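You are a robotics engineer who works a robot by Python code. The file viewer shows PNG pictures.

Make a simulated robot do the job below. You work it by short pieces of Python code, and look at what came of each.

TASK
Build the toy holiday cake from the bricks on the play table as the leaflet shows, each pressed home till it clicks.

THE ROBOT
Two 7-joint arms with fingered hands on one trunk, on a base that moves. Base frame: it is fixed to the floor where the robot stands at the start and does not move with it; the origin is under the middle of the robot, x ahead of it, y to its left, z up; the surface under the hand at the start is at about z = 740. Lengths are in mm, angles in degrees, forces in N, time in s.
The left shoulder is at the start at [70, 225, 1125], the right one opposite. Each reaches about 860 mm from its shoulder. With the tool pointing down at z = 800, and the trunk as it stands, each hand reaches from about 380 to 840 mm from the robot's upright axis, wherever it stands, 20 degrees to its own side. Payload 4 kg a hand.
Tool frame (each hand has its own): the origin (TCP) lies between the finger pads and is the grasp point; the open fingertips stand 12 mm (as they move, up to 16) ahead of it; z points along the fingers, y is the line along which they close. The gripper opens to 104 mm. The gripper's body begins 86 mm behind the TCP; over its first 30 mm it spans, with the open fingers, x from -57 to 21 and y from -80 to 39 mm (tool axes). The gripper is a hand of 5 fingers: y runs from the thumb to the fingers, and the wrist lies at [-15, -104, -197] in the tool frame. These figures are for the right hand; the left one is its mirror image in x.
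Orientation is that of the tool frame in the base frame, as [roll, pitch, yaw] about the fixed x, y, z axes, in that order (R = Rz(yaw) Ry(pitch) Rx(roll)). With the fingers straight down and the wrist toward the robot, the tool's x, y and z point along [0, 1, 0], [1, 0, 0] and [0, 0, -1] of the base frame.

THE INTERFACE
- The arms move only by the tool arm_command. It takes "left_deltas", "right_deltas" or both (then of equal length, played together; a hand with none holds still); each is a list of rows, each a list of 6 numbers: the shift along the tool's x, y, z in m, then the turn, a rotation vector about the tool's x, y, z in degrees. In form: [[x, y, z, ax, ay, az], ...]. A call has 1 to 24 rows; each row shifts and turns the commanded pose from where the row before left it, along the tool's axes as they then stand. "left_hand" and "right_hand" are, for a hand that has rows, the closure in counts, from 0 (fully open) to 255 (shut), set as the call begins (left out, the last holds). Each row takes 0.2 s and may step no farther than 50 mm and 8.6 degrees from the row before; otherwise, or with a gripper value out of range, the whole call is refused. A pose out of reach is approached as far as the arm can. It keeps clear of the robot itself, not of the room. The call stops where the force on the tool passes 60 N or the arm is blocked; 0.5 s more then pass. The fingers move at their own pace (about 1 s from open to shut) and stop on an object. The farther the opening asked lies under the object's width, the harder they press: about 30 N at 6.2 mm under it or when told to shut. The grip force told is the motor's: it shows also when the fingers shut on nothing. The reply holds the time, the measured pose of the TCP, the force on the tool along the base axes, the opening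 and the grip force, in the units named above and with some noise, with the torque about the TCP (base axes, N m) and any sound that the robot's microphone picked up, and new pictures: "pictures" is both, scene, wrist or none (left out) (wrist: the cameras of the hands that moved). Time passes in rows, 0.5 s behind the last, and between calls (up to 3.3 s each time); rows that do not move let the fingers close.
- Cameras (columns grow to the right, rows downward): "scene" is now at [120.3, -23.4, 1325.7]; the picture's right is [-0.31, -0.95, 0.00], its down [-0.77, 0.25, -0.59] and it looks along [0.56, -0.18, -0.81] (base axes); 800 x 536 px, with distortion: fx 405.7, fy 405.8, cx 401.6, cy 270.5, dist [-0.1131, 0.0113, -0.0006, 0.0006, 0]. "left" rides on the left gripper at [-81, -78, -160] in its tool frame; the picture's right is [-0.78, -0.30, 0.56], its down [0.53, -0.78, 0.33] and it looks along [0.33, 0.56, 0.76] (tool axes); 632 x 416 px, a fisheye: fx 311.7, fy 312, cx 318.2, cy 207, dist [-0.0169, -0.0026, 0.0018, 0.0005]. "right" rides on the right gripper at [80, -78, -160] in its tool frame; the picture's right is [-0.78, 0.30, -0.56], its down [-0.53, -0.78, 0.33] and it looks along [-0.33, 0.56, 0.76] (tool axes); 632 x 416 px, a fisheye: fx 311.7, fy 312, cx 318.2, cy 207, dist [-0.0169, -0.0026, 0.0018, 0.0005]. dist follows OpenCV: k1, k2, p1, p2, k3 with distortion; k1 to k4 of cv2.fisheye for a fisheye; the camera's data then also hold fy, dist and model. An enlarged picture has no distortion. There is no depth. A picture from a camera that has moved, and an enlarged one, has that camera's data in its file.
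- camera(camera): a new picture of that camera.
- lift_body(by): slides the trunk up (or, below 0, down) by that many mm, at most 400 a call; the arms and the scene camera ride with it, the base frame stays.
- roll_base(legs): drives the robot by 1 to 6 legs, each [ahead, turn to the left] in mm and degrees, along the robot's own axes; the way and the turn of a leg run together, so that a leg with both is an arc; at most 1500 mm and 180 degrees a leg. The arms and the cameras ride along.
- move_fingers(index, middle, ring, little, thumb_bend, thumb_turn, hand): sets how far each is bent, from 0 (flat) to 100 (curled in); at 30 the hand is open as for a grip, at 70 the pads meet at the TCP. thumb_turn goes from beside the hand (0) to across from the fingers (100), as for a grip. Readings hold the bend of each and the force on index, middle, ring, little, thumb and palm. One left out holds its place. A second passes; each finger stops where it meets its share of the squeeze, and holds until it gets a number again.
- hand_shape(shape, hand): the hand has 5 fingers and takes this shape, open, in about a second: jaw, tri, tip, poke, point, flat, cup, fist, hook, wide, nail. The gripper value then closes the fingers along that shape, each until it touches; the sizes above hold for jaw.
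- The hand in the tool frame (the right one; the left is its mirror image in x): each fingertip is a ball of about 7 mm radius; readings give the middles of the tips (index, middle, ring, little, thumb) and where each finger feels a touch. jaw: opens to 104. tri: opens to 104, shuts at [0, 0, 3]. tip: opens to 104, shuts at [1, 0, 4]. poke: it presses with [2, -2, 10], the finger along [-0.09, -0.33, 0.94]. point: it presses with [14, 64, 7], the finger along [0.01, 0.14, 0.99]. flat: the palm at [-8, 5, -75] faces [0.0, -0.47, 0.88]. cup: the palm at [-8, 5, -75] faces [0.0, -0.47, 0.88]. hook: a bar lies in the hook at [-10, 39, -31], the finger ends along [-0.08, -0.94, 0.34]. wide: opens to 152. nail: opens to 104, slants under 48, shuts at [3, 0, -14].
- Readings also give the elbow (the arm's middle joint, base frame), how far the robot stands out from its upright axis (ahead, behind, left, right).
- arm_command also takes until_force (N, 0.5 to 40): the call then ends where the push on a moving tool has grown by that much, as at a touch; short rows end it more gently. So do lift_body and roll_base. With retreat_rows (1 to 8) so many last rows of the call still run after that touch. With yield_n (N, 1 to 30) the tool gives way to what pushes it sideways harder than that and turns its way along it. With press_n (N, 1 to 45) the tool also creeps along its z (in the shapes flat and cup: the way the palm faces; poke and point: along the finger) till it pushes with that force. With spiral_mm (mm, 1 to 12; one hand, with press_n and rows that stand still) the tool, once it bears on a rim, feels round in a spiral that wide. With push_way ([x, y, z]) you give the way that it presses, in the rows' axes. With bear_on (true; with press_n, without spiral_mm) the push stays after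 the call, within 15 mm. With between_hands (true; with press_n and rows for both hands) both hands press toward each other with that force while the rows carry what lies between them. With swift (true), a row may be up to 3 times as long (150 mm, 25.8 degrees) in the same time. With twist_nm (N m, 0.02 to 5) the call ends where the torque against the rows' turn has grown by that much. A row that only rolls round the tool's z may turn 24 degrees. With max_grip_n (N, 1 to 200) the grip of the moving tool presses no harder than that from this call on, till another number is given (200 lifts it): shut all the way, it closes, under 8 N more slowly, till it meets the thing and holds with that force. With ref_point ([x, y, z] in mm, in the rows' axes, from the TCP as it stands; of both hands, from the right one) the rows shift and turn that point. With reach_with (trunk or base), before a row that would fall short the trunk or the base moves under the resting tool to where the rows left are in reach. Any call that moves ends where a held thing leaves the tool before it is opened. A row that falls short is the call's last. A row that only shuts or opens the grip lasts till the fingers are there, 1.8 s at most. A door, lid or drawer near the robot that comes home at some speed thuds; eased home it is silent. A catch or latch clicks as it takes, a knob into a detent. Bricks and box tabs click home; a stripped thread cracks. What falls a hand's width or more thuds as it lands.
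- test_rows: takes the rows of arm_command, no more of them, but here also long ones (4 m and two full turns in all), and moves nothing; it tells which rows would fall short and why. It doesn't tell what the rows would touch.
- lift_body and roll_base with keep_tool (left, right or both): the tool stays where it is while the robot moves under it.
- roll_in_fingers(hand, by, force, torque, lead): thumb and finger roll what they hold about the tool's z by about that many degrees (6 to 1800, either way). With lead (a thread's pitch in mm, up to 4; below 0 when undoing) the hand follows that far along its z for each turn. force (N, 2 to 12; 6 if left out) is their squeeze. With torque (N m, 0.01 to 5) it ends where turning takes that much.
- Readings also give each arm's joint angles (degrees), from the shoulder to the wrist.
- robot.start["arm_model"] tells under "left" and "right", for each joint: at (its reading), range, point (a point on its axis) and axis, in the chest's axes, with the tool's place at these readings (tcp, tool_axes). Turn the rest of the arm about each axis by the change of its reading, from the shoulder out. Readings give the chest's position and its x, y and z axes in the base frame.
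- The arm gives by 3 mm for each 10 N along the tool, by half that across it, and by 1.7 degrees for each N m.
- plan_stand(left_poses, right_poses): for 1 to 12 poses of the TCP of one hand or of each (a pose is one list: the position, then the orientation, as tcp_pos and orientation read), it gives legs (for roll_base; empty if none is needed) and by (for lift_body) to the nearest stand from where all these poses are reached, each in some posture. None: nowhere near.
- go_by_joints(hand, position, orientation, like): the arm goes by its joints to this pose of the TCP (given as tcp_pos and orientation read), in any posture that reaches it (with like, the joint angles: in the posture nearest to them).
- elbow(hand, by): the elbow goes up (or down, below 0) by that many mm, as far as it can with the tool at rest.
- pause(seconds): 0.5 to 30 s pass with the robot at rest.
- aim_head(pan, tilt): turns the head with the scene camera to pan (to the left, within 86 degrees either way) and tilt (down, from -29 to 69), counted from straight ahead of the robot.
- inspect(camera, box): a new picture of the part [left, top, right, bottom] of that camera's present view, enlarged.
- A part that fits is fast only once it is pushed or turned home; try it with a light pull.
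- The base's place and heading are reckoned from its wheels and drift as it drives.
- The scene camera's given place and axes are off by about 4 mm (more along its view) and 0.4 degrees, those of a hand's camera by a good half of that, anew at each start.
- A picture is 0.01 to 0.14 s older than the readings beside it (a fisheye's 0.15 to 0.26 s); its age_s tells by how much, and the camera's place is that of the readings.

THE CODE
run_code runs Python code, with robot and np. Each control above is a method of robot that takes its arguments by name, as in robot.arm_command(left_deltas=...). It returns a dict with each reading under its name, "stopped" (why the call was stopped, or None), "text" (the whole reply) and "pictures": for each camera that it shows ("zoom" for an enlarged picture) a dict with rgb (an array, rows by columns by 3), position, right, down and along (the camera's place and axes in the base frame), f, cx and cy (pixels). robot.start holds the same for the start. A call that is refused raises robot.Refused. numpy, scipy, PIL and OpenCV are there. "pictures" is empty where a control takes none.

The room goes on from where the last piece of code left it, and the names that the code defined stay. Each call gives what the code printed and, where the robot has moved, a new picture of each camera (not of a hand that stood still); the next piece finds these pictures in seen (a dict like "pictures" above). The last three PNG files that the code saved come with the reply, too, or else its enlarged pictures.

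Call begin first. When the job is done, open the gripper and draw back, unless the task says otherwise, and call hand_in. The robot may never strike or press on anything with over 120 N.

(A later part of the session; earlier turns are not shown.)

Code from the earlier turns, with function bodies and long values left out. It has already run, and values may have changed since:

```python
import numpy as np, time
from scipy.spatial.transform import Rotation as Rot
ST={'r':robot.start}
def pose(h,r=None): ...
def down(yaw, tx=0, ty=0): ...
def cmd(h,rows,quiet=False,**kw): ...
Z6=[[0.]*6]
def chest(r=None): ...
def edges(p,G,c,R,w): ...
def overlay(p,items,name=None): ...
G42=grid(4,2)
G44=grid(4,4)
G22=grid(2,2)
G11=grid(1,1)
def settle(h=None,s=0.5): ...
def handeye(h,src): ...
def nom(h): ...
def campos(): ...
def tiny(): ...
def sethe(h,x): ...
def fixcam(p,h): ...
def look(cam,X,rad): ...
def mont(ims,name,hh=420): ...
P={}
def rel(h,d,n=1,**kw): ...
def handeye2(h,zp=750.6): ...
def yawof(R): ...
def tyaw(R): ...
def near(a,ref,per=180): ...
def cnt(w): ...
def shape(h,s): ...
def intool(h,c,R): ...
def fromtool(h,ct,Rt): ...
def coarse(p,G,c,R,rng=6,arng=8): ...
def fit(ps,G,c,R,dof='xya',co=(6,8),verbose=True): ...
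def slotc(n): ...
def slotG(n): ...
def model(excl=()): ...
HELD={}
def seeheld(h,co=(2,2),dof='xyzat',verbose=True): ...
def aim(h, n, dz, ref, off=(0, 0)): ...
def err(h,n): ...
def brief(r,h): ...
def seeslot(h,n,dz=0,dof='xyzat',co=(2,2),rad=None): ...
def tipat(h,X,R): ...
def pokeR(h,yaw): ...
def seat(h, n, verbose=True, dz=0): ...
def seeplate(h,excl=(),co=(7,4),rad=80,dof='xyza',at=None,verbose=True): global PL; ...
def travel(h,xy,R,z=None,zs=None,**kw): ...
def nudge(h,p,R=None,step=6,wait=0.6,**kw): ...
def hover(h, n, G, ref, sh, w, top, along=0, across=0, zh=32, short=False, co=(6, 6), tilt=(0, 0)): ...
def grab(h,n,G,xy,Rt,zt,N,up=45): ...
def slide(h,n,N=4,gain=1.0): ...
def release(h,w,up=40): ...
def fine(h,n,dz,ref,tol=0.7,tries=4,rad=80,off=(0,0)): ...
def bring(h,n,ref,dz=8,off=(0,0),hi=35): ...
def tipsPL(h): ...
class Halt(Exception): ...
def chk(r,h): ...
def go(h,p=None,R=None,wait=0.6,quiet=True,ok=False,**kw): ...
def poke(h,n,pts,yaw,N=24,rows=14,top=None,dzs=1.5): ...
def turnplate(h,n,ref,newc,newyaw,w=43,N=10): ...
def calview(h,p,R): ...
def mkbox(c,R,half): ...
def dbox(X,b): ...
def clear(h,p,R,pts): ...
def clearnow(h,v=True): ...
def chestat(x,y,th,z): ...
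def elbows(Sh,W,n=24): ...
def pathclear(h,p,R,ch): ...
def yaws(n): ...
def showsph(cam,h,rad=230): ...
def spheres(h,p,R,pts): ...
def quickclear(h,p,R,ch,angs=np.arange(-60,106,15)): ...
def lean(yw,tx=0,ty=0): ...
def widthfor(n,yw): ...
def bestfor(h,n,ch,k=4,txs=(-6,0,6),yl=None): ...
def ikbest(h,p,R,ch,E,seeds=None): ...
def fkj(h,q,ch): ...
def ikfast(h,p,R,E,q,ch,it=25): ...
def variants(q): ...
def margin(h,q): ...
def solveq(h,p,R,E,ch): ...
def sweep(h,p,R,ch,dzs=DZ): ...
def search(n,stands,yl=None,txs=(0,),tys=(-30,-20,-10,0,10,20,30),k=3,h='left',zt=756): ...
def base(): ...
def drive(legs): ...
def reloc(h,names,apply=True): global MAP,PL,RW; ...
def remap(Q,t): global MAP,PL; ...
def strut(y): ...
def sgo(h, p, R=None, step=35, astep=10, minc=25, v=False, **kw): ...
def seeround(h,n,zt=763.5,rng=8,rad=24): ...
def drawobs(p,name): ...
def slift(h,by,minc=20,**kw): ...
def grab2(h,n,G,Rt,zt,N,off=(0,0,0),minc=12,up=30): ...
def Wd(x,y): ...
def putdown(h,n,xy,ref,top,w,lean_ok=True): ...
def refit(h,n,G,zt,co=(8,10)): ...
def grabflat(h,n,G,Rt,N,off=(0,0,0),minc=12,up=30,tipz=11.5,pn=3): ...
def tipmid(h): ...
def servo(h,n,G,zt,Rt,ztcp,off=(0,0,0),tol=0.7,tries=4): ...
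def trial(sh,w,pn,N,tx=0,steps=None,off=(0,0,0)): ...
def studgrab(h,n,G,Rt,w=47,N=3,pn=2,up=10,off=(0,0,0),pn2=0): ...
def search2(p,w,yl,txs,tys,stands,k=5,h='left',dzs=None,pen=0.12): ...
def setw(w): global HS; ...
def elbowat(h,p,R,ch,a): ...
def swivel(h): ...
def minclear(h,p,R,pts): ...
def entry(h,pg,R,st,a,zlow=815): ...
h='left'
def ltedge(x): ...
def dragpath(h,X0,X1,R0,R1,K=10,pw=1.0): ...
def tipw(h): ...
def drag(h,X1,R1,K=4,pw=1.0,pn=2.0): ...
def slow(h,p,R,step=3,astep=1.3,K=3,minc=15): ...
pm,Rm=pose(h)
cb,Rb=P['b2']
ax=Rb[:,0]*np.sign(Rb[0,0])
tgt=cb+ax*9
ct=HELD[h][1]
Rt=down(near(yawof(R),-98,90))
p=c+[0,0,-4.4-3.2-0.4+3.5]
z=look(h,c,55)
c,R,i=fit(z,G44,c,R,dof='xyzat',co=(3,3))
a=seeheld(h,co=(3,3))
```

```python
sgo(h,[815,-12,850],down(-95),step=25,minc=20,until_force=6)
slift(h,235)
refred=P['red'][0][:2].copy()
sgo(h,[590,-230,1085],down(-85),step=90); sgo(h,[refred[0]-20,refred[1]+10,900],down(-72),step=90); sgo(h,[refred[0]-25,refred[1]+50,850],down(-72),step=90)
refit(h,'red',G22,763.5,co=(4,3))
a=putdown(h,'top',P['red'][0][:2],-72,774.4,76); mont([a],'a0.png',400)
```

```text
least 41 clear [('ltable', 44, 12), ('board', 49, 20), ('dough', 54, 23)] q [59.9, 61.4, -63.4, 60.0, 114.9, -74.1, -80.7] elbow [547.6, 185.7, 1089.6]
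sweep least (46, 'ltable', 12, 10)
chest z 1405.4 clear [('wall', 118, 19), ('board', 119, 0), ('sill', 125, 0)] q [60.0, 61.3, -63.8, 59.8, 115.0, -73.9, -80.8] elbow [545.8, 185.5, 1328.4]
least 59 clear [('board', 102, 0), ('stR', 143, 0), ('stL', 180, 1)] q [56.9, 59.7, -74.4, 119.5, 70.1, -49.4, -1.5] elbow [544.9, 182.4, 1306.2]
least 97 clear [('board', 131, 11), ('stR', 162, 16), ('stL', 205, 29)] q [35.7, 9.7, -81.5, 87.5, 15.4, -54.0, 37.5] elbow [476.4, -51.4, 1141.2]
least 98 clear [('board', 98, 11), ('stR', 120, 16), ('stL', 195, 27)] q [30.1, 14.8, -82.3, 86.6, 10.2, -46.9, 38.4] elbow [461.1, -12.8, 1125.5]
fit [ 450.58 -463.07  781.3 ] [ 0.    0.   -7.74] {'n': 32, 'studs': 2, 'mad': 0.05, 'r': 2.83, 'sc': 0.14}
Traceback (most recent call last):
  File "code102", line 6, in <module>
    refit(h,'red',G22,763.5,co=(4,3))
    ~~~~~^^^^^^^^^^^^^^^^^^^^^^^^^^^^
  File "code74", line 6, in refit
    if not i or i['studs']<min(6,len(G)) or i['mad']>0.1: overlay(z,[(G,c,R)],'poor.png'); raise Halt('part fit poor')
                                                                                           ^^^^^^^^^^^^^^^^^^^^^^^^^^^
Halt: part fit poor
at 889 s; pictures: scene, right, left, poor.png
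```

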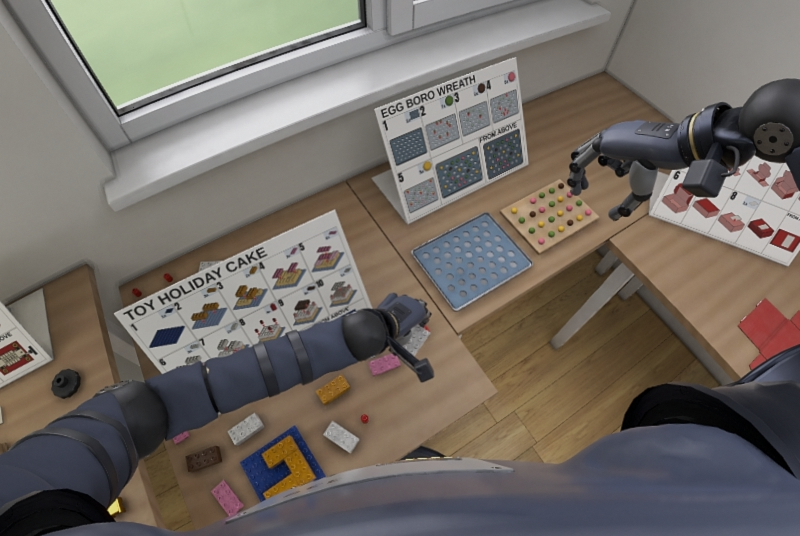

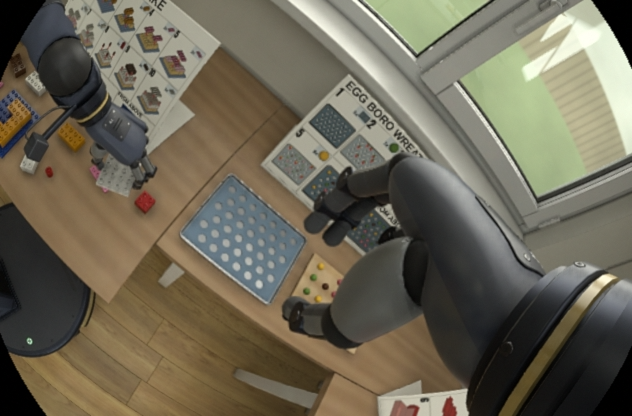

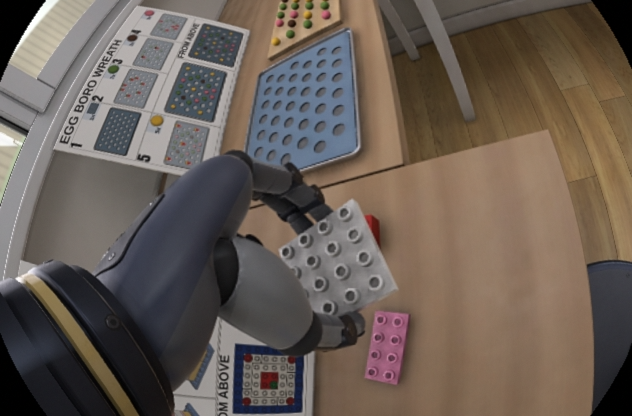

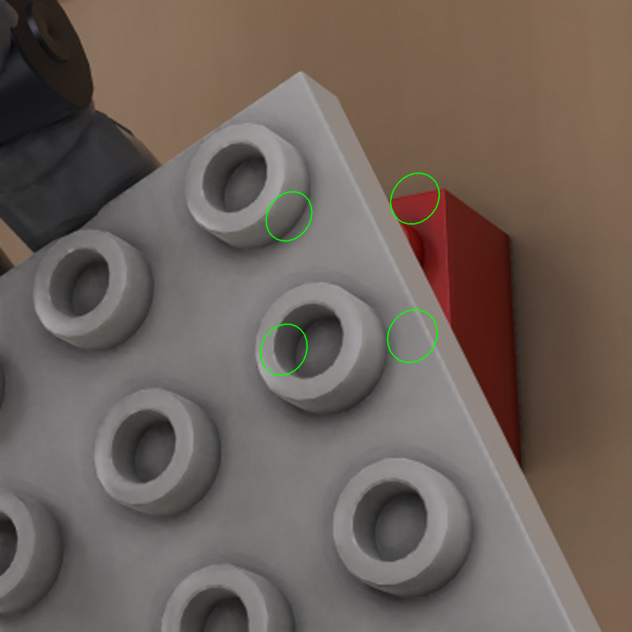

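```python
print(P['red'][0])
a=putdown(h,'top',refred,-72,774.4,76); mont([a],'a0.png',400)
```

```text
[ 463.56 -466.65  763.5 ]
least 100 clear [('board', 100, 11), ('stR', 131, 17), ('stL', 203, 28)] q [35.7, 6.2, -82.8, 73.4, 16.6, -43.0, 35.4] elbow [469.6, -68.3, 1136.3]
least 80 clear [('board', 80, 11), ('stR', 116, 17), ('stL', 200, 27)] q [33.5, 4.2, -83.1, 64.5, 16.4, -35.6, 34.0] elbow [452.8, -77.5, 1131.7]
held in tool [-0.28 -2.11 -5.06] rpy [-0.09  2.05 18.57] (13, 0.01)
l t=896.9 p=[466.1, -467.8, 768.9] F=[1.1, -0.4, 1.1] w=59.7 gf=8.8 ff=[4.1, 4.7, 0.0, 0.0, 8.9, 0.0] STOP=stopped in row 11 (left hand): the force on the tool changed by as much as was asked; the  {'left_touch': [[-9.0, 29.6, 4.6], [9.0, 29.9, 3.9], None, None, [1.1, -32.3, 2.7]], 'stops so far': 2}
put at [ 465.11 -465.92  773.96]
fit [ 464.53 -465.43  774.4 ] [ 0.    0.   18.24] {'n': 379, 'studs': 16, 'mad': 0.06, 'r': 2.92, 'sc': 0.5}
at 901 s; pictures: scene, left, a0.png
```

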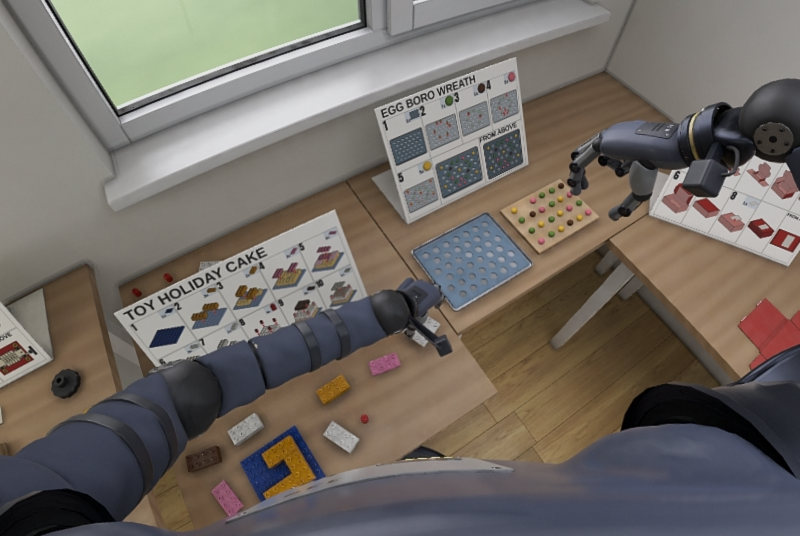

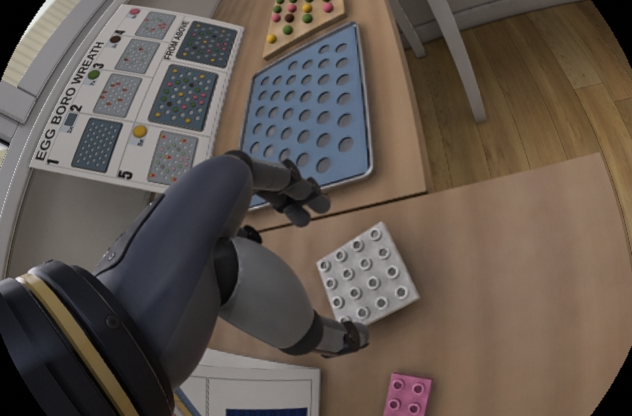

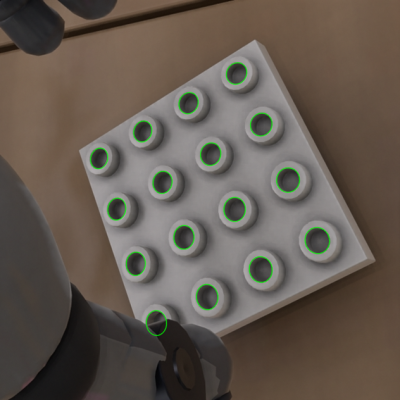

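```python
def rate(h,pg,w,yl,txs,tys,sts,a=88,dzs=(0,15,30),k=5,pen=0.12):
    setw(w); res=[]
    for st in sts:
        ch=chestat(*st)
        for yw in yl:
            b=None
            for tx in txs:
                for ty in tys:
                    R=lean(yw,tx,ty); m=[]
                    for dz in dzs:
                        pts=elbowat(h,pg+[0,0,dz],R,ch,a)
                        if pts is None or np.linalg.norm(pts[5]-pts[1])>612: m=None; break
                        m.append(minclear(h,pg+[0,0,dz],R,pts))
                    if m is None: continue
                    m=min(m); s=m[0]-pen*abs(ty)-2*pen*abs(tx)
                    if b is None or s>b[0]: b=(s,st,yw,tx,ty,(float(m[0]),)+m[1:])
            if b: res.append(b)
    res.sort(key=lambda t:-t[0])
    for r_ in res[:k]: print('  ',r_[1:])
    return res
STS=[(123,-172,-25.6,1170),(123,-172,-25.6,1110)]
print('b2'); rate(h,np.r_[P['b2'][0][:2],756],44,[-122],(-6,0,6),range(-10,21,5),STS)
for n in ('r2','r3','r4'):
    print(n,P[n][0]); rate(h,np.r_[P[n][0][:2],755],28,range(-110,11,10),(-8,0,8),range(-10,41,5),STS,k=4);
```

```text
b2
   ((123, -172, -25.6, 1110), -122, 0, 0, (28.8, 'stL', 2))
   ((123, -172, -25.6, 1170), -122, 0, 5, (26.0, 'lstuff', 20))
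r2 [933.92 -41.46 763.5 ]
   ((123, -172, -25.6, 1110), -80, 0, 35, (40.0, 'lstuff', 24))
   ((123, -172, -25.6, 1110), -90, 8, 40, (38.5, 'board', 23))
   ((123, -172, -25.6, 1170), -80, 0, 30, (32.8, 'board', 24))
   ((123, -172, -25.6, 1110), -60, -8, 25, (31.7, 'wall', 11))
r3 [941.71  41.34 763.5 ]
   ((123, -172, -25.6, 1110), -40, 0, 35, (26.3, 'ltable', 17))
   ((123, -172, -25.6, 1170), -30, 0, 25, (22.2, 'wall', 9))
   ((123, -172, -25.6, 1110), -30, 0, 25, (22.2, 'wall', 9))
   ((123, -172, -25.6, 1110), -50, 8, 40, (25.9, 'ltable', 13))
r4 [864.07  48.98 763.5 ]
   ((123, -172, -25.6, 1110), -30, 8, 20, (21.7, 'board', 22))
   ((123, -172, -25.6, 1110), -40, 8, 25, (21.7, 'ltable', 17))
   ((123, -172, -25.6, 1170), -40, 8, 25, (21.1, 'board', 22))
   ((123, -172, -25.6, 1170), -30, 8, 20, (19.9, 'board', 22))
at 901 s; pictures: none, as the robot has not moved
```

```python
def goin(h,pe,R,zc,minc=25):
    # from the front area, over the leaflet, then down by the trunk to the chest height zc
    pm,Rm=pose(h)
    sgo(h,[480,(pm[1]-100)/2,1000],Rm,step=90,astep=20)
    mid=Rm@Rot.from_rotvec(Rot.from_matrix(Rm.T@R).as_rotvec()*0.6).as_matrix()
    sgo(h,[610,-80,1100],mid,step=90,astep=15); sgo(h,[pe[0],pe[1],1090],R,step=60); print('swivel',swivel(h))
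    slift(h,zc-chest()[0][2],minc=minc,until_force=8)
cmd(h,Z6*2,grip=cnt(44),quiet=True); setw(44)
goin(h,[812,-10],down(-100),1150)
c,R=P['b2']; Rt=lean(near(yawof(R)+90,-120),0,3)
sgo(h,[c[0]+5,c[1]+5,797],Rt,step=20,astep=6,minc=20,until_force=5)
refit(h,'b2',G42,763.5,co=(5,5)); c,R=P['b2']; Rt=lean(near(yawof(R)+90,-120),0,3)
a=grab2(h,'b2',G42,Rt,756,12,minc=18); mont([a],'a0.png',300)
```

```text
least 86 clear [('stR', 118, 0), ('board', 148, 11), ('stL', 231, 1)] q [36.5, 43.6, -76.4, 126.4, 24.0, -60.7, 35.7] elbow [518.7, 125.8, 1208.6]
least 115 clear [('board', 115, 0), ('stL', 159, 1), ('stR', 253, 0)] q [50.4, 85.4, -69.5, 120.2, 100.6, -44.0, -39.9] elbow [462.3, 278.4, 1380.8]
least 72 clear [('wall', 111, 19), ('board', 119, 0), ('sill', 131, 0)] q [62.4, 59.7, -64.9, 57.1, 114.7, -78.5, -85.5] elbow [551.7, 176.3, 1329.5]
swivel 98.0
sweep least (49, 'ltable', 13, -257)
chest z 1151.0 clear [('ltable', 50, 13), ('dough', 56, 24), ('board', 56, 20)] q [63.5, 59.9, -67.6, 56.9, 116.3, -77.6, -86.1] elbow [553.7, 176.3, 1077.7]
least 50 clear [('stL', 50, 2), ('board', 50, 24), ('lstuff', 54, 20)] q [61.0, 54.8, -67.1, 52.7, 114.9, -84.7, -106.5] elbow [563.3, 153.6, 1057.2]
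fit [790.02 -29.57 763.8 ] [  0.     0.   -31.82] {'n': 196, 'studs': 8, 'mad': 0.03, 'r': 2.88, 'sc': 0.5}
least 34 clear [('stL', 34, 2), ('lstuff', 39, 20), ('board', 44, 24)] q [58.6, 53.1, -67.0, 51.1, 114.4, -83.2, -108.2] elbow [562.9, 149.5, 1046.8]
l t=943.2 p=[789.5, -29.8, 755.4] F=[-0.4, -0.5, 0.9] w=26.8 gf=11.8 ff=[6.1, 5.4, 0.0, 0.1, 11.4, 0.0] {'left_mean force': [-0.1, -0.3, -0.13], 'left_touch': [[-9.6, 14.7, 3.8], [9.7, 17.0, 4.2], None, None, [0.2, -15.3, 2.9]], 'stops so far': 2}
clear [('stL', 29, 2), ('lstuff', 31, 20), ('ltable', 33, 20)] q [57.4, 51.7, -66.8, 48.8, 114.2, -82.5, -109.9] elbow [563.4, 140.5, 1036.3]
l t=945.3 p=[789.5, -29.8, 785.1] F=[-0.5, 0.2, -0.1] w=26.7 gf=11.7 ff=[5.9, 5.5, 0.0, 0.0, 11.4, 0.0] {'left_mean force': [-0.45, 0.07, 0.07], 'left_touch': [[-9.2, 14.7, 4.2], [9.0, 15.5, 4.2], None, None, [0.8, -15.8, 2.9]], 'stops so far': 2}
held in tool [ 0.67 -0.77 -8.09] rpy [  1.58  -1.02 -32.71] (6, 0.03)
at 945 s; pictures: scene, right, left, a0.png
```

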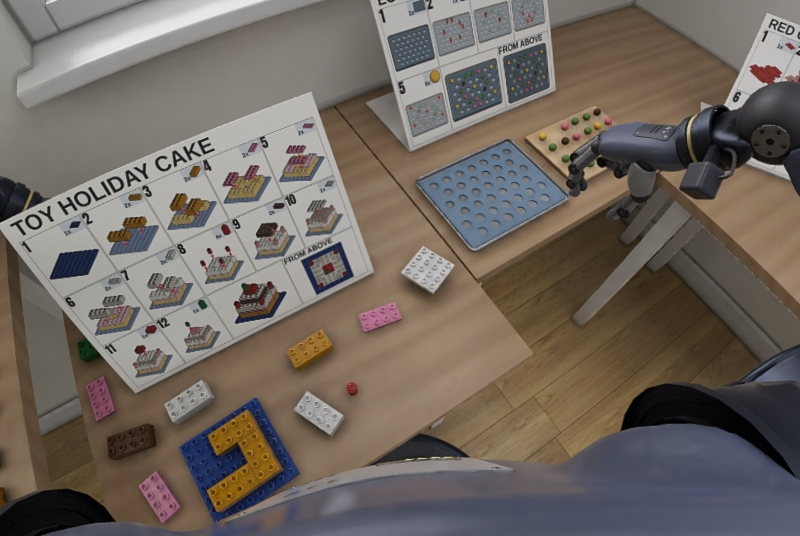

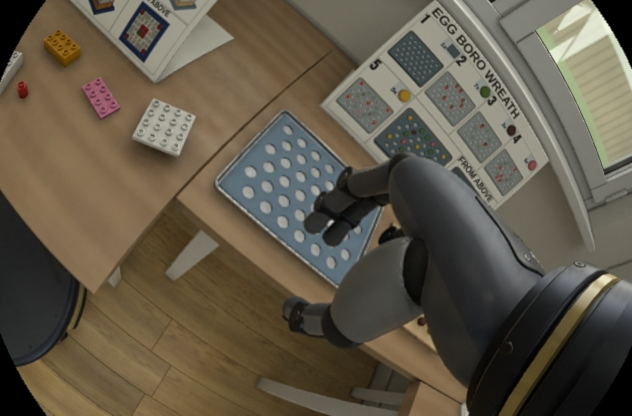

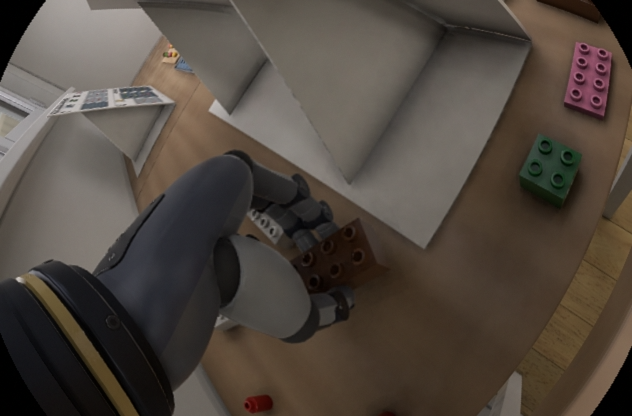

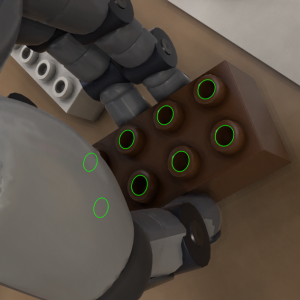

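```python
sgo(h,[812,-10,840],down(-100),step=20,astep=6,minc=20,until_force=6)
slift(h,1405-chest()[0][2])
a=putdown(h,'b2',Wd(330,-460),-92,763.5,44); mont([a],'a0.png',250)
```

```text
least 50 clear [('ltable', 50, 13), ('dough', 54, 24), ('board', 58, 20)] q [62.8, 60.7, -65.6, 58.2, 115.8, -78.5, -84.9] elbow [553.3, 181.4, 1081.8]
sweep least (54, 'dough', 24, 20)
chest z 1400.4 clear [('wall', 114, 19), ('board', 118, 0), ('sill', 135, 0)] q [64.1, 61.0, -67.2, 58.3, 116.6, -78.4, -84.8] elbow [555.8, 182.2, 1329.8]
least 73 clear [('board', 113, 1), ('stR', 157, 0), ('stL', 198, 1)] q [58.7, 59.5, -74.6, 118.0, 77.0, -48.5, -12.6] elbow [546.7, 179.4, 1312.6]
least 146 clear [('board', 200, 29), ('stL', 214, 29), ('stR', 271, 26)] q [43.1, 4.9, -88.7, 106.1, 22.6, -66.6, 32.2] elbow [489.2, -89.6, 1160.3]
least 197 clear [('board', 197, 11), ('stR', 215, 24), ('stL', 217, 29)] q [29.1, 0.5, -95.4, 70.4, 9.1, -35.4, 31.6] elbow [419.2, -84.4, 1111.0]
held in tool [ 1.24 -2.14 -8.09] rpy [-1.72  0.82 -3.31] (6, 0.03)
l t=977.3 p=[323.4, -471.0, 755.6] F=[0.0, 0.5, 0.8] w=25.2 gf=11.8 ff=[6.0, 5.3, 0.1, 0.0, 11.3, 0.1] STOP=stopped in row 12 (left hand): the force on the tool changed by as much as was asked; the  {'left_touch': [[-8.9, 14.8, 3.8], [8.8, 14.5, 4.1], None, None, [-0.6, -17.0, 3.4]], 'stops so far': 2}
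put at [ 324.36 -468.93  763.75]
fit [ 325.17 -468.98  763.5 ] [ 0.   0.  -3.2] {'n': 192, 'studs': 8, 'mad': 0.03, 'r': 2.89, 'sc': 0.5}
at 981 s; pictures: scene, right, left, a0.png
```

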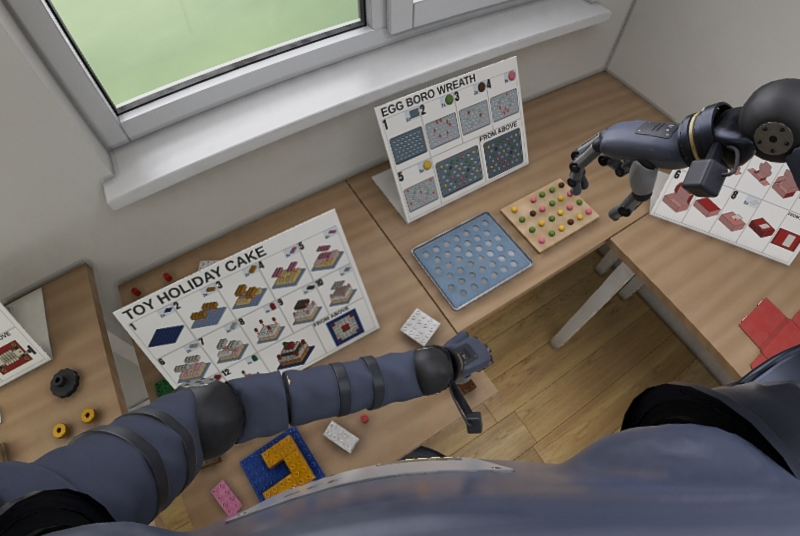

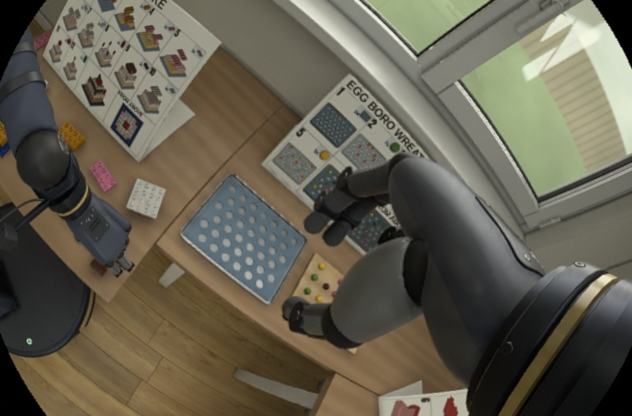

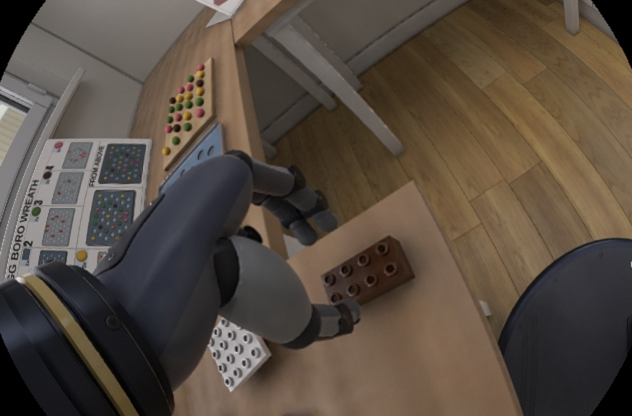

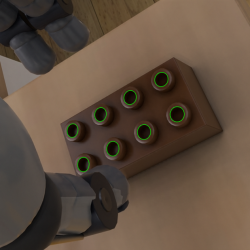

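```python
def servo_round(h,n,Rt,zh=22,zt=755.0,tol=0.8,tries=4,minc=12):
    for k in range(tries):
        a=refit(h,n,G11,763.5,co=(6 if k==0 else 3,0)); c=P[n][0]; m=tipmid(h)
        pg=np.r_[c[:2],zt-3.5]-Rt@m; p=pg+[0,0,zh]; d=p-pose(h)[0]
        if np.hypot(d[0],d[1])<tol and abs(d[2])<2.5: break
        if k<tries-1:
            if np.linalg.norm(d)>10: sgo(h,p,Rt,step=20,minc=minc,until_force=4)
            else: go(h,p,Rt,step=6,until_force=4)
    print('off',d); return a,pg
def roundgrab(h,n,Rt,N=4,up=25,**kw):
    a,pg=servo_round(h,n,Rt,**kw); pm,Rm=pose(h)
    chk(rel(h,pg-pm,n=10,until_force=2.5,quiet=True),h); settle(); clearnow(h)
    b=refit(h,n,G11,763.5,co=(3,0)); c=P[n][0]; pm,Rm=pose(h); d=np.r_[c[:2],0]-(pm+Rm@tipmid(h))*[1,1,0]; print('low off',d)
    if abs(d@Rm[:,0])>1.3: rel(h,d,n=2,until_force=2.5,quiet=True); settle()
    r=cmd(h,Z6*3,grip=255,max_grip_n=N); HELD[h]=(G11,)+intool(h,c,np.eye(3)); HELD[h+'_R']=pose(h)[1]
    chk(rel(h,[0,0,up],n=6,quiet=True),h); settle(s=2); brief(ST['r'],h); clearnow(h)
    return a,b,seeheld(h,co=(4,0),dof='xy')
pm,Rm=pose(h); sgo(h,pm+[20,80,40],Rm,step=90); shape(h,'tip'); cmd(h,Z6*2,grip=cnt(28),quiet=True); setw(28)
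Rt=lean(-60,0,25); c=P['r1'][0]; sgo(h,[c[0],c[1],800],Rt,step=90)
ims=roundgrab(h,'r1',Rt); mont(ims,'a0.png',400)
```

```text
least 181 clear [('board', 182, 11), ('stR', 200, 16), ('stL', 201, 28)] q [29.6, 15.9, -93.2, 93.3, 9.5, -44.7, 29.5] elbow [458.7, -3.7, 1118.2]
least 150 clear [('board', 150, 0), ('lstuff', 165, 29), ('ltable', 182, 29)] q [7.4, 21.1, -88.1, 95.2, -37.0, -72.7, 56.8] elbow [365.4, 71.4, 1090.2]
fit [ 375.72 -260.34  763.5 ] [ 0.    0.   -0.48] {'n': 26, 'studs': 1, 'mad': 0.04, 'r': 2.99, 'sc': 0.5}
least 140 clear [('board', 140, 0), ('lstuff', 167, 29), ('ltable', 181, 29)] q [7.3, 18.4, -87.9, 88.4, -38.0, -69.6, 58.9] elbow [360.5, 60.3, 1085.9]
fit [ 375.87 -260.2   763.5 ] [ 0.    0.   -0.48] {'n': 26, 'studs': 1, 'mad': 0.04, 'r': 3.0, 'sc': 0.5}
fit [ 375.84 -260.43  763.5 ] [ 0.    0.   -0.48] {'n': 26, 'studs': 1, 'mad': 0.03, 'r': 2.99, 'sc': 0.5}
off [-0.    0.59  0.61]
clear [('board', 139, 0), ('lstuff', 168, 29), ('ltable', 179, 28)] q [6.6, 17.2, -87.9, 83.0, -40.4, -66.3, 62.6] elbow [351.0, 55.4, 1084.7]
fit [ 376.27 -258.86  763.5 ] [ 0.    0.   -0.48] {'n': 26, 'studs': 1, 'mad': 0.04, 'r': 3.04, 'sc': 0.5}
low off [ 2.61 -0.54  0.  ]
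l t=999.4 p=[375.5, -260.9, 756.2] F=[-0.8, -0.3, 0.2] w=11.0 gf=3.8 ff=[3.7, 0.0, 0.0, 0.0, 3.8, 0.1] {'left_mean force': [-0.13, -0.07, 0.22], 'left_touch': [[-0.9, 7.4, 3.7], None, None, None, [-0.7, -8.6, 3.0]], 'stops so far': 2}
l t=1003.1 p=[375.4, -259.9, 781.6] F=[-0.2, 0.2, -0.5] w=10.9 gf=4.3 ff=[3.7, 0.0, 0.0, 0.0, 3.6, 0.1] {'left_mean force': [-0.04, -0.05, -0.11], 'left_touch': [[-1.0, 7.0, 4.3], None, None, None, [-1.2, -7.9, 3.3]], 'stops so far': 2}
clear [('board', 140, 0), ('lstuff', 167, 29), ('ltable', 181, 28)] q [7.4, 19.3, -88.3, 89.7, -38.3, -69.9, 59.5] elbow [359.1, 62.8, 1086.9]
held in tool [ 3.2  -0.79 -6.57] rpy [0. 0. 0.] (1, 0.05)
at 1003 s; pictures: scene, left, a0.png
```

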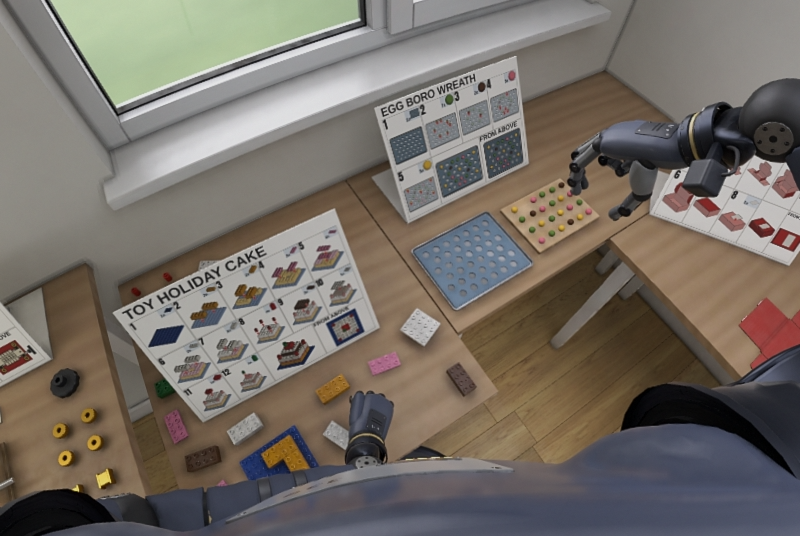

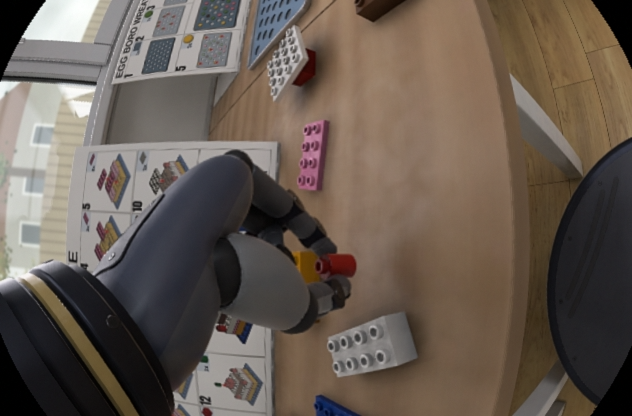

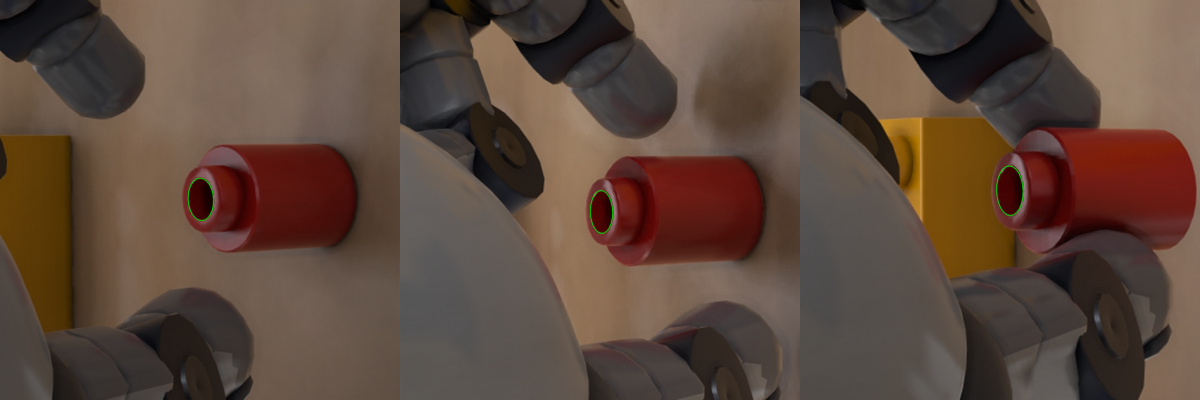

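```python
for d in ([25,0,0],[-25,0,0],[0,-25,0],[0,25,0]): chk(rel(h,d,n=1,quiet=True),h)
chk(cmd(h,[[0,0,0,0,-7,0]]*2+[[0,0,0,0,7,0]]*2,quiet=True),h)
settle(s=25); brief(ST['r'],h); a=seeheld(h,co=(4,0),dof='xy')
b=putdown(h,'r1',Wd(379,-255),-60,763.5,30); mont([a,b],'a0.png',300)
```

```text
l t=1032.7 p=[375.5, -260.2, 780.2] F=[-0.5, -0.5, -0.5] w=10.9 gf=4.2 ff=[3.7, 0.0, 0.0, 0.0, 3.6, 0.0] {'left_mean force': [-0.04, -0.03, 0.02], 'left_touch': [[-1.4, 7.2, 4.3], None, None, None, [-1.0, -7.7, 3.7]], 'stops so far': 2}
held in tool [ 3.08 -0.84 -6.63] rpy [-0.28 -0.05 -0.33] (1, 0.05)
least 165 clear [('lstuff', 165, 29), ('board', 170, 0), ('ltable', 183, 29)] q [8.0, 22.2, -87.3, 104.9, -34.9, -79.0, 50.5] elbow [371.2, 77.1, 1091.0]
least 145 clear [('board', 145, 0), ('lstuff', 166, 29), ('ltable', 181, 29)] q [7.6, 20.3, -88.2, 93.4, -37.8, -71.6, 57.6] elbow [365.3, 63.7, 1085.2]
held in tool [ 3.04 -0.82 -6.65] rpy [-0.26  0.08 -0.39] (1, 0.05)
l t=1041.1 p=[374.8, -260.3, 755.9] F=[0.2, -0.3, 2.0] w=10.7 gf=4.1 ff=[3.7, 0.1, 0.0, 0.1, 4.0, 0.1] STOP=stopped in row 12 (left hand): the force on the tool changed by as much as was asked; the  {'left_touch': [[-0.2, 7.4, 4.2], None, None, None, [-0.9, -8.5, 3.2]], 'stops so far': 2}
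put at [ 374.26 -259.62  763.2 ]
fit [ 374.66 -258.95  763.5 ] [0. 0. 0.] {'n': 26, 'studs': 1, 'mad': 0.03, 'r': 2.97, 'sc': 0.5}
at 1045 s; pictures: scene, left, a0.png
```

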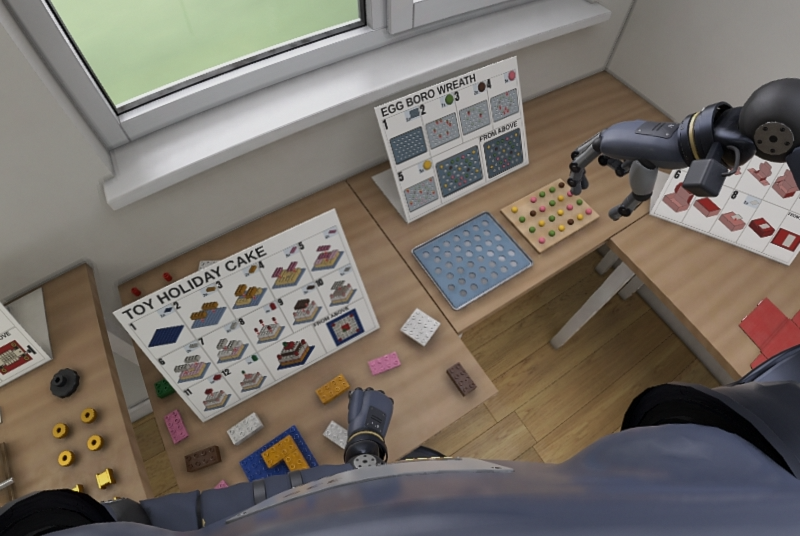

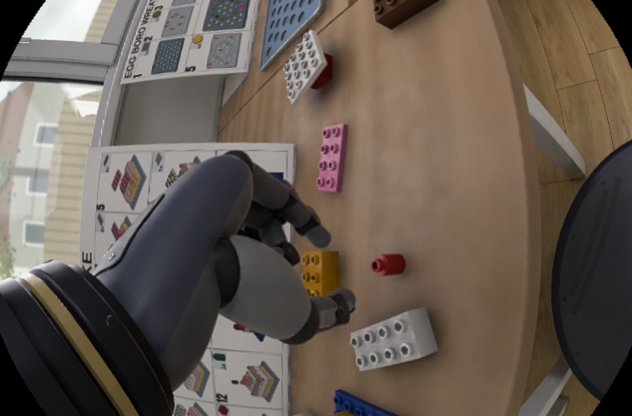

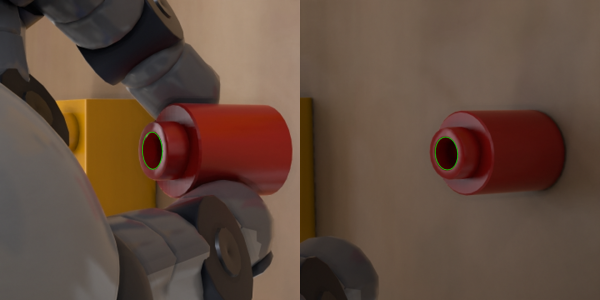

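```python
STL=(123,-172,-25.6,1115); setw(28)
Rt=lean(-33,5,22); pg=np.r_[P['r4'][0][:2],755]
print(minclear(h,pg,Rt,elbowat(h,pg,Rt,chestat(*STL),90)))
pe=entry(h,pg,Rt,STL,90,zlow=800)
goin(h,pe,Rt,1115,minc=22)
sgo(h,pg+[0,-2,30],Rt,step=15,minc=15,until_force=4,v=True)
a=refit(h,'r4',G11,763.5,co=(6,0)); mont([a],'a0.png',300)
```

```text
(np.float64(19.5), 'ltable', 17)
(np.float64(64.53772233983162), 60, -20, (np.float64(22.3), 'sill', 5), (np.float64(22.7), 'board', 19))
least 146 clear [('board', 158, 0), ('stR', 161, 0), ('stL', 172, 1)] q [16.4, 47.5, -75.9, 139.2, -16.4, -85.0, 39.4] elbow [448.0, 175.4, 1172.6]
least 104 clear [('board', 105, 0), ('stL', 152, 0), ('stR', 259, 2)] q [28.8, 72.3, -53.0, 142.7, 23.0, -80.1, 42.2] elbow [477.4, 248.9, 1308.0]
least 34 clear [('wall', 34, 8), ('sill', 87, 2), ('dough', 150, 12)] q [51.8, 57.3, -48.9, 71.3, 48.8, -58.1, -3.3] elbow [547.7, 176.1, 1293.0]
swivel 106.0
sweep least (22, 'board', 23, -284)
chest z 1120.3 clear [('board', 21, 23), ('wall', 32, 8), ('ltable', 40, 12)] q [51.6, 57.0, -49.1, 70.7, 48.6, -57.5, -3.4] elbow [547.5, 174.1, 1012.4]
clear [('board', 21, 23), ('ltable', 38, 12), ('wall', 46, 8)] q [49.3, 59.2, -48.8, 74.5, 48.3, -57.2, -0.9] elbow [537.0, 181.8, 1011.5]
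clear [('board', 25, 22), ('ltable', 33, 12), ('wall', 57, 8)] q [47.1, 61.3, -48.5, 77.4, 48.9, -56.5, 0.6] elbow [530.7, 197.3, 1012.2]
clear [('board', 21, 22), ('ltable', 33, 12), ('stL', 50, 20)] q [45.2, 62.8, -48.6, 80.2, 47.7, -56.1, 2.9] elbow [525.2, 204.7, 1012.4]
clear [('board', 22, 22), ('ltable', 30, 12), ('stL', 43, 20)] q [43.0, 65.1, -48.3, 83.2, 48.2, -55.5, 4.7] elbow [515.1, 214.4, 1019.8]
clear [('board', 22, 22), ('ltable', 26, 11), ('stL', 35, 20)] q [40.8, 66.9, -48.3, 86.0, 47.0, -54.6, 7.4] elbow [507.9, 221.9, 1020.1]
least 21 clear [('board', 22, 22), ('ltable', 26, 11), ('stL', 35, 20)] q [40.8, 66.9, -48.3, 85.9, 47.1, -54.6, 7.4] elbow [507.0, 225.2, 1021.6]
fit [863.45  48.2  763.5 ] [0. 0. 0.] {'n': 26, 'studs': 1, 'mad': 0.02, 'r': 2.9, 'sc': 0.5}
at 1085 s; pictures: scene, right, left, a0.png
```

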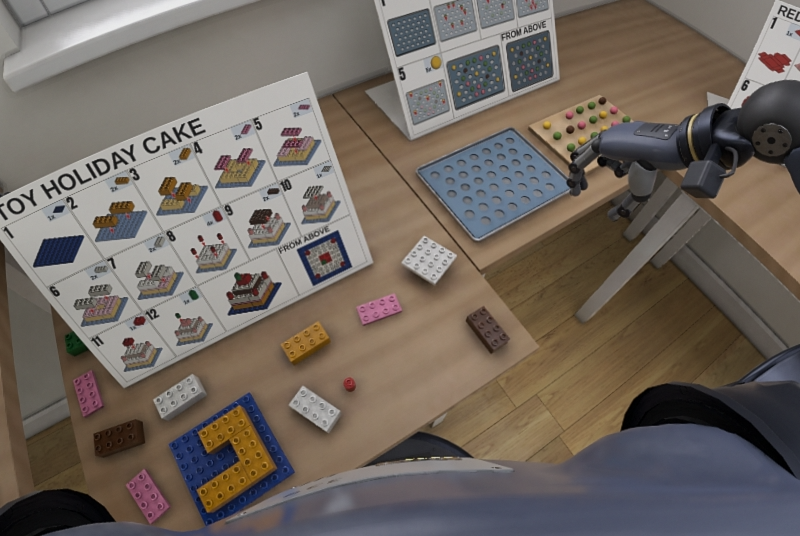

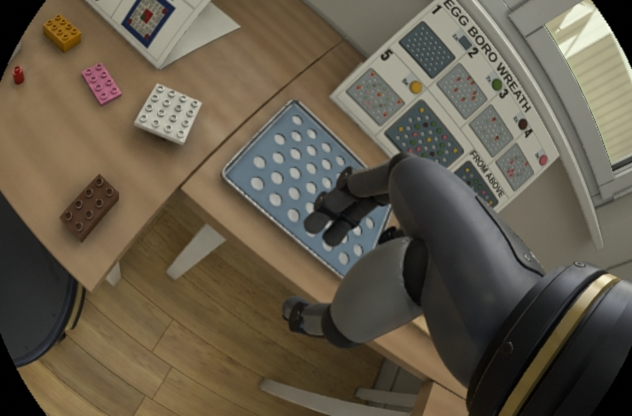

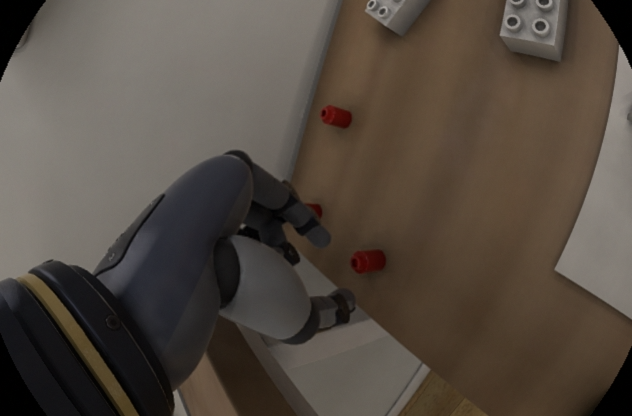

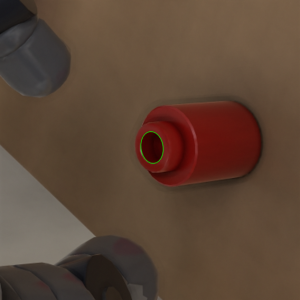

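```python
ims=roundgrab(h,'r4',Rt,minc=12)
sgo(h,pe,Rt,step=15,minc=15,until_force=5)
slift(h,1405-chest()[0][2],minc=17)
b=putdown(h,'r4',Wd(490,-135),-50,763.5,30); mont(list(ims)+[b],'a0.png',250)
```

```text
fit [863.53  48.18 763.5 ] [0. 0. 0.] {'n': 26, 'studs': 1, 'mad': 0.02, 'r': 2.91, 'sc': 0.5}
fit [862.79  47.35 763.5 ] [0. 0. 0.] {'n': 26, 'studs': 1, 'mad': 0.02, 'r': 2.9, 'sc': 0.5}
fit [864.05  48.36 763.5 ] [0. 0. 0.] {'n': 26, 'studs': 1, 'mad': 0.02, 'r': 2.91, 'sc': 0.5}
fit [863.87  48.03 763.5 ] [0. 0. 0.] {'n': 26, 'studs': 1, 'mad': 0.03, 'r': 2.89, 'sc': 0.5}
off [-0.41  0.42  0.78]
clear [('ltable', 22, 17), ('board', 24, 22), ('stL', 25, 20)] q [38.2, 65.2, -48.9, 84.1, 44.9, -50.9, 8.7] elbow [505.5, 218.3, 1007.3]
fit [862.42  47.33 763.5 ] [0. 0. 0.] {'n': 26, 'studs': 1, 'mad': 0.03, 'r': 2.89, 'sc': 0.5}
low off [-0.06  0.43  0.  ]
l t=1093.2 p=[862.9, 44.9, 754.7] F=[-0.7, 0.3, 1.1] w=6.6 gf=4.3 ff=[5.1, 0.0, 0.0, 0.0, 5.2, 0.0] {'left_mean force': [0.05, 0.06, 0.33], 'left_touch': [[0.1, 6.6, 4.7], None, None, None, [1.0, -7.8, 3.3]], 'stops so far': 2}
l t=1096.9 p=[861.4, 44.5, 779.9] F=[-0.1, 0.1, -0.5] w=6.9 gf=4.2 ff=[4.8, 0.0, 0.0, 0.0, 4.7, 0.0] {'left_mean force': [0.21, 0.07, 0.0], 'left_touch': [[-0.4, 6.4, 5.3], None, None, None, [0.1, -7.7, 3.6]], 'stops so far': 2}
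clear [('board', 20, 19), ('stL', 29, 20), ('ltable', 30, 11)] q [39.7, 66.9, -47.8, 86.6, 46.7, -54.0, 8.0] elbow [506.8, 222.6, 1019.7]
held in tool [ 5.1  -1.87 -7.3 ] rpy [0. 0. 0.] (1, 0.05)
least 20 clear [('board', 23, 23), ('wall', 33, 8), ('ltable', 39, 12)] q [50.1, 56.6, -47.6, 70.2, 48.5, -56.7, -4.2] elbow [543.2, 174.5, 1003.1]
sweep least (22, 'sill', 5, 122)
chest z 1403.4 clear [('wall', 33, 8), ('sill', 82, 2), ('dough', 150, 12)] q [50.6, 56.8, -48.5, 70.1, 48.9, -56.5, -4.0] elbow [544.2, 174.7, 1289.7]
least 61 clear [('board', 108, 0), ('stL', 141, 0), ('ltable', 259, 1)] q [21.8, 80.5, -52.3, 143.5, 22.7, -67.8, 40.3] elbow [461.6, 273.5, 1342.1]
!! off target [29.49 23.47 18.05] 0.1
l t=1114.7 p=[566.7, -77.4, 1059.4] F=[0.4, -0.7, 0.3] w=5.5 gf=3.8 ff=[4.6, 0.0, 0.0, 0.0, 4.8, 0.1] {'left_touch': [[-0.5, 7.4, 5.1], None, None, None, [-0.1, -8.9, 3.7]], 'left hand out of reach, approached as far as the arm can': 'row 3 (row 3: joint 4 at its end (1 is at the shoulder); short by 20.0 mm and 0.0 degrees)', 'stops so far': 2}
Traceback (most recent call last):
  File "code110", line 5, in <module>
    b=putdown(h,'r4',Wd(490,-135),-50,763.5,30); mont(list(ims)+[b],'a0.png',250)
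  File "code72", line 12, in putdown
    sgo(h,[p[0],p[1],1000 if p0[0]>640 else max(p0[2],850)],Rm,step=90,astep=20,minc=15)
    ~~~^^^^^^^^^^^^^^^^^^^^^^^^^^^^^^^^^^^^^^^^^^^^^^^^^^^^^^^^^^^^^^^^^^^^^^^^^^^^^^^^^
  File "code68", line 18, in sgo
    go(h,pk,Rk,wait=0,step=20,**kw); mn=min(mn,clearnow(h,v))
    ~~^^^^^^^^^^^^^^^^^^^^^^^^^^^^^
  File "code48", line 13, in go
    if np.linalg.norm(pose(h)[0]-p)>8 or np.degrees(Rot.from_matrix(pose(h)[1].T@R).magnitude())>4: raise Halt('fell short')
                                                                                                    ^^^^^^^^^^^^^^^^^^^^^^^^
Halt: fell short
at 1115 s; pictures: scene, right, left, 1418_zoom.png, 1422_zoom.png, 1427_zoom.png
```

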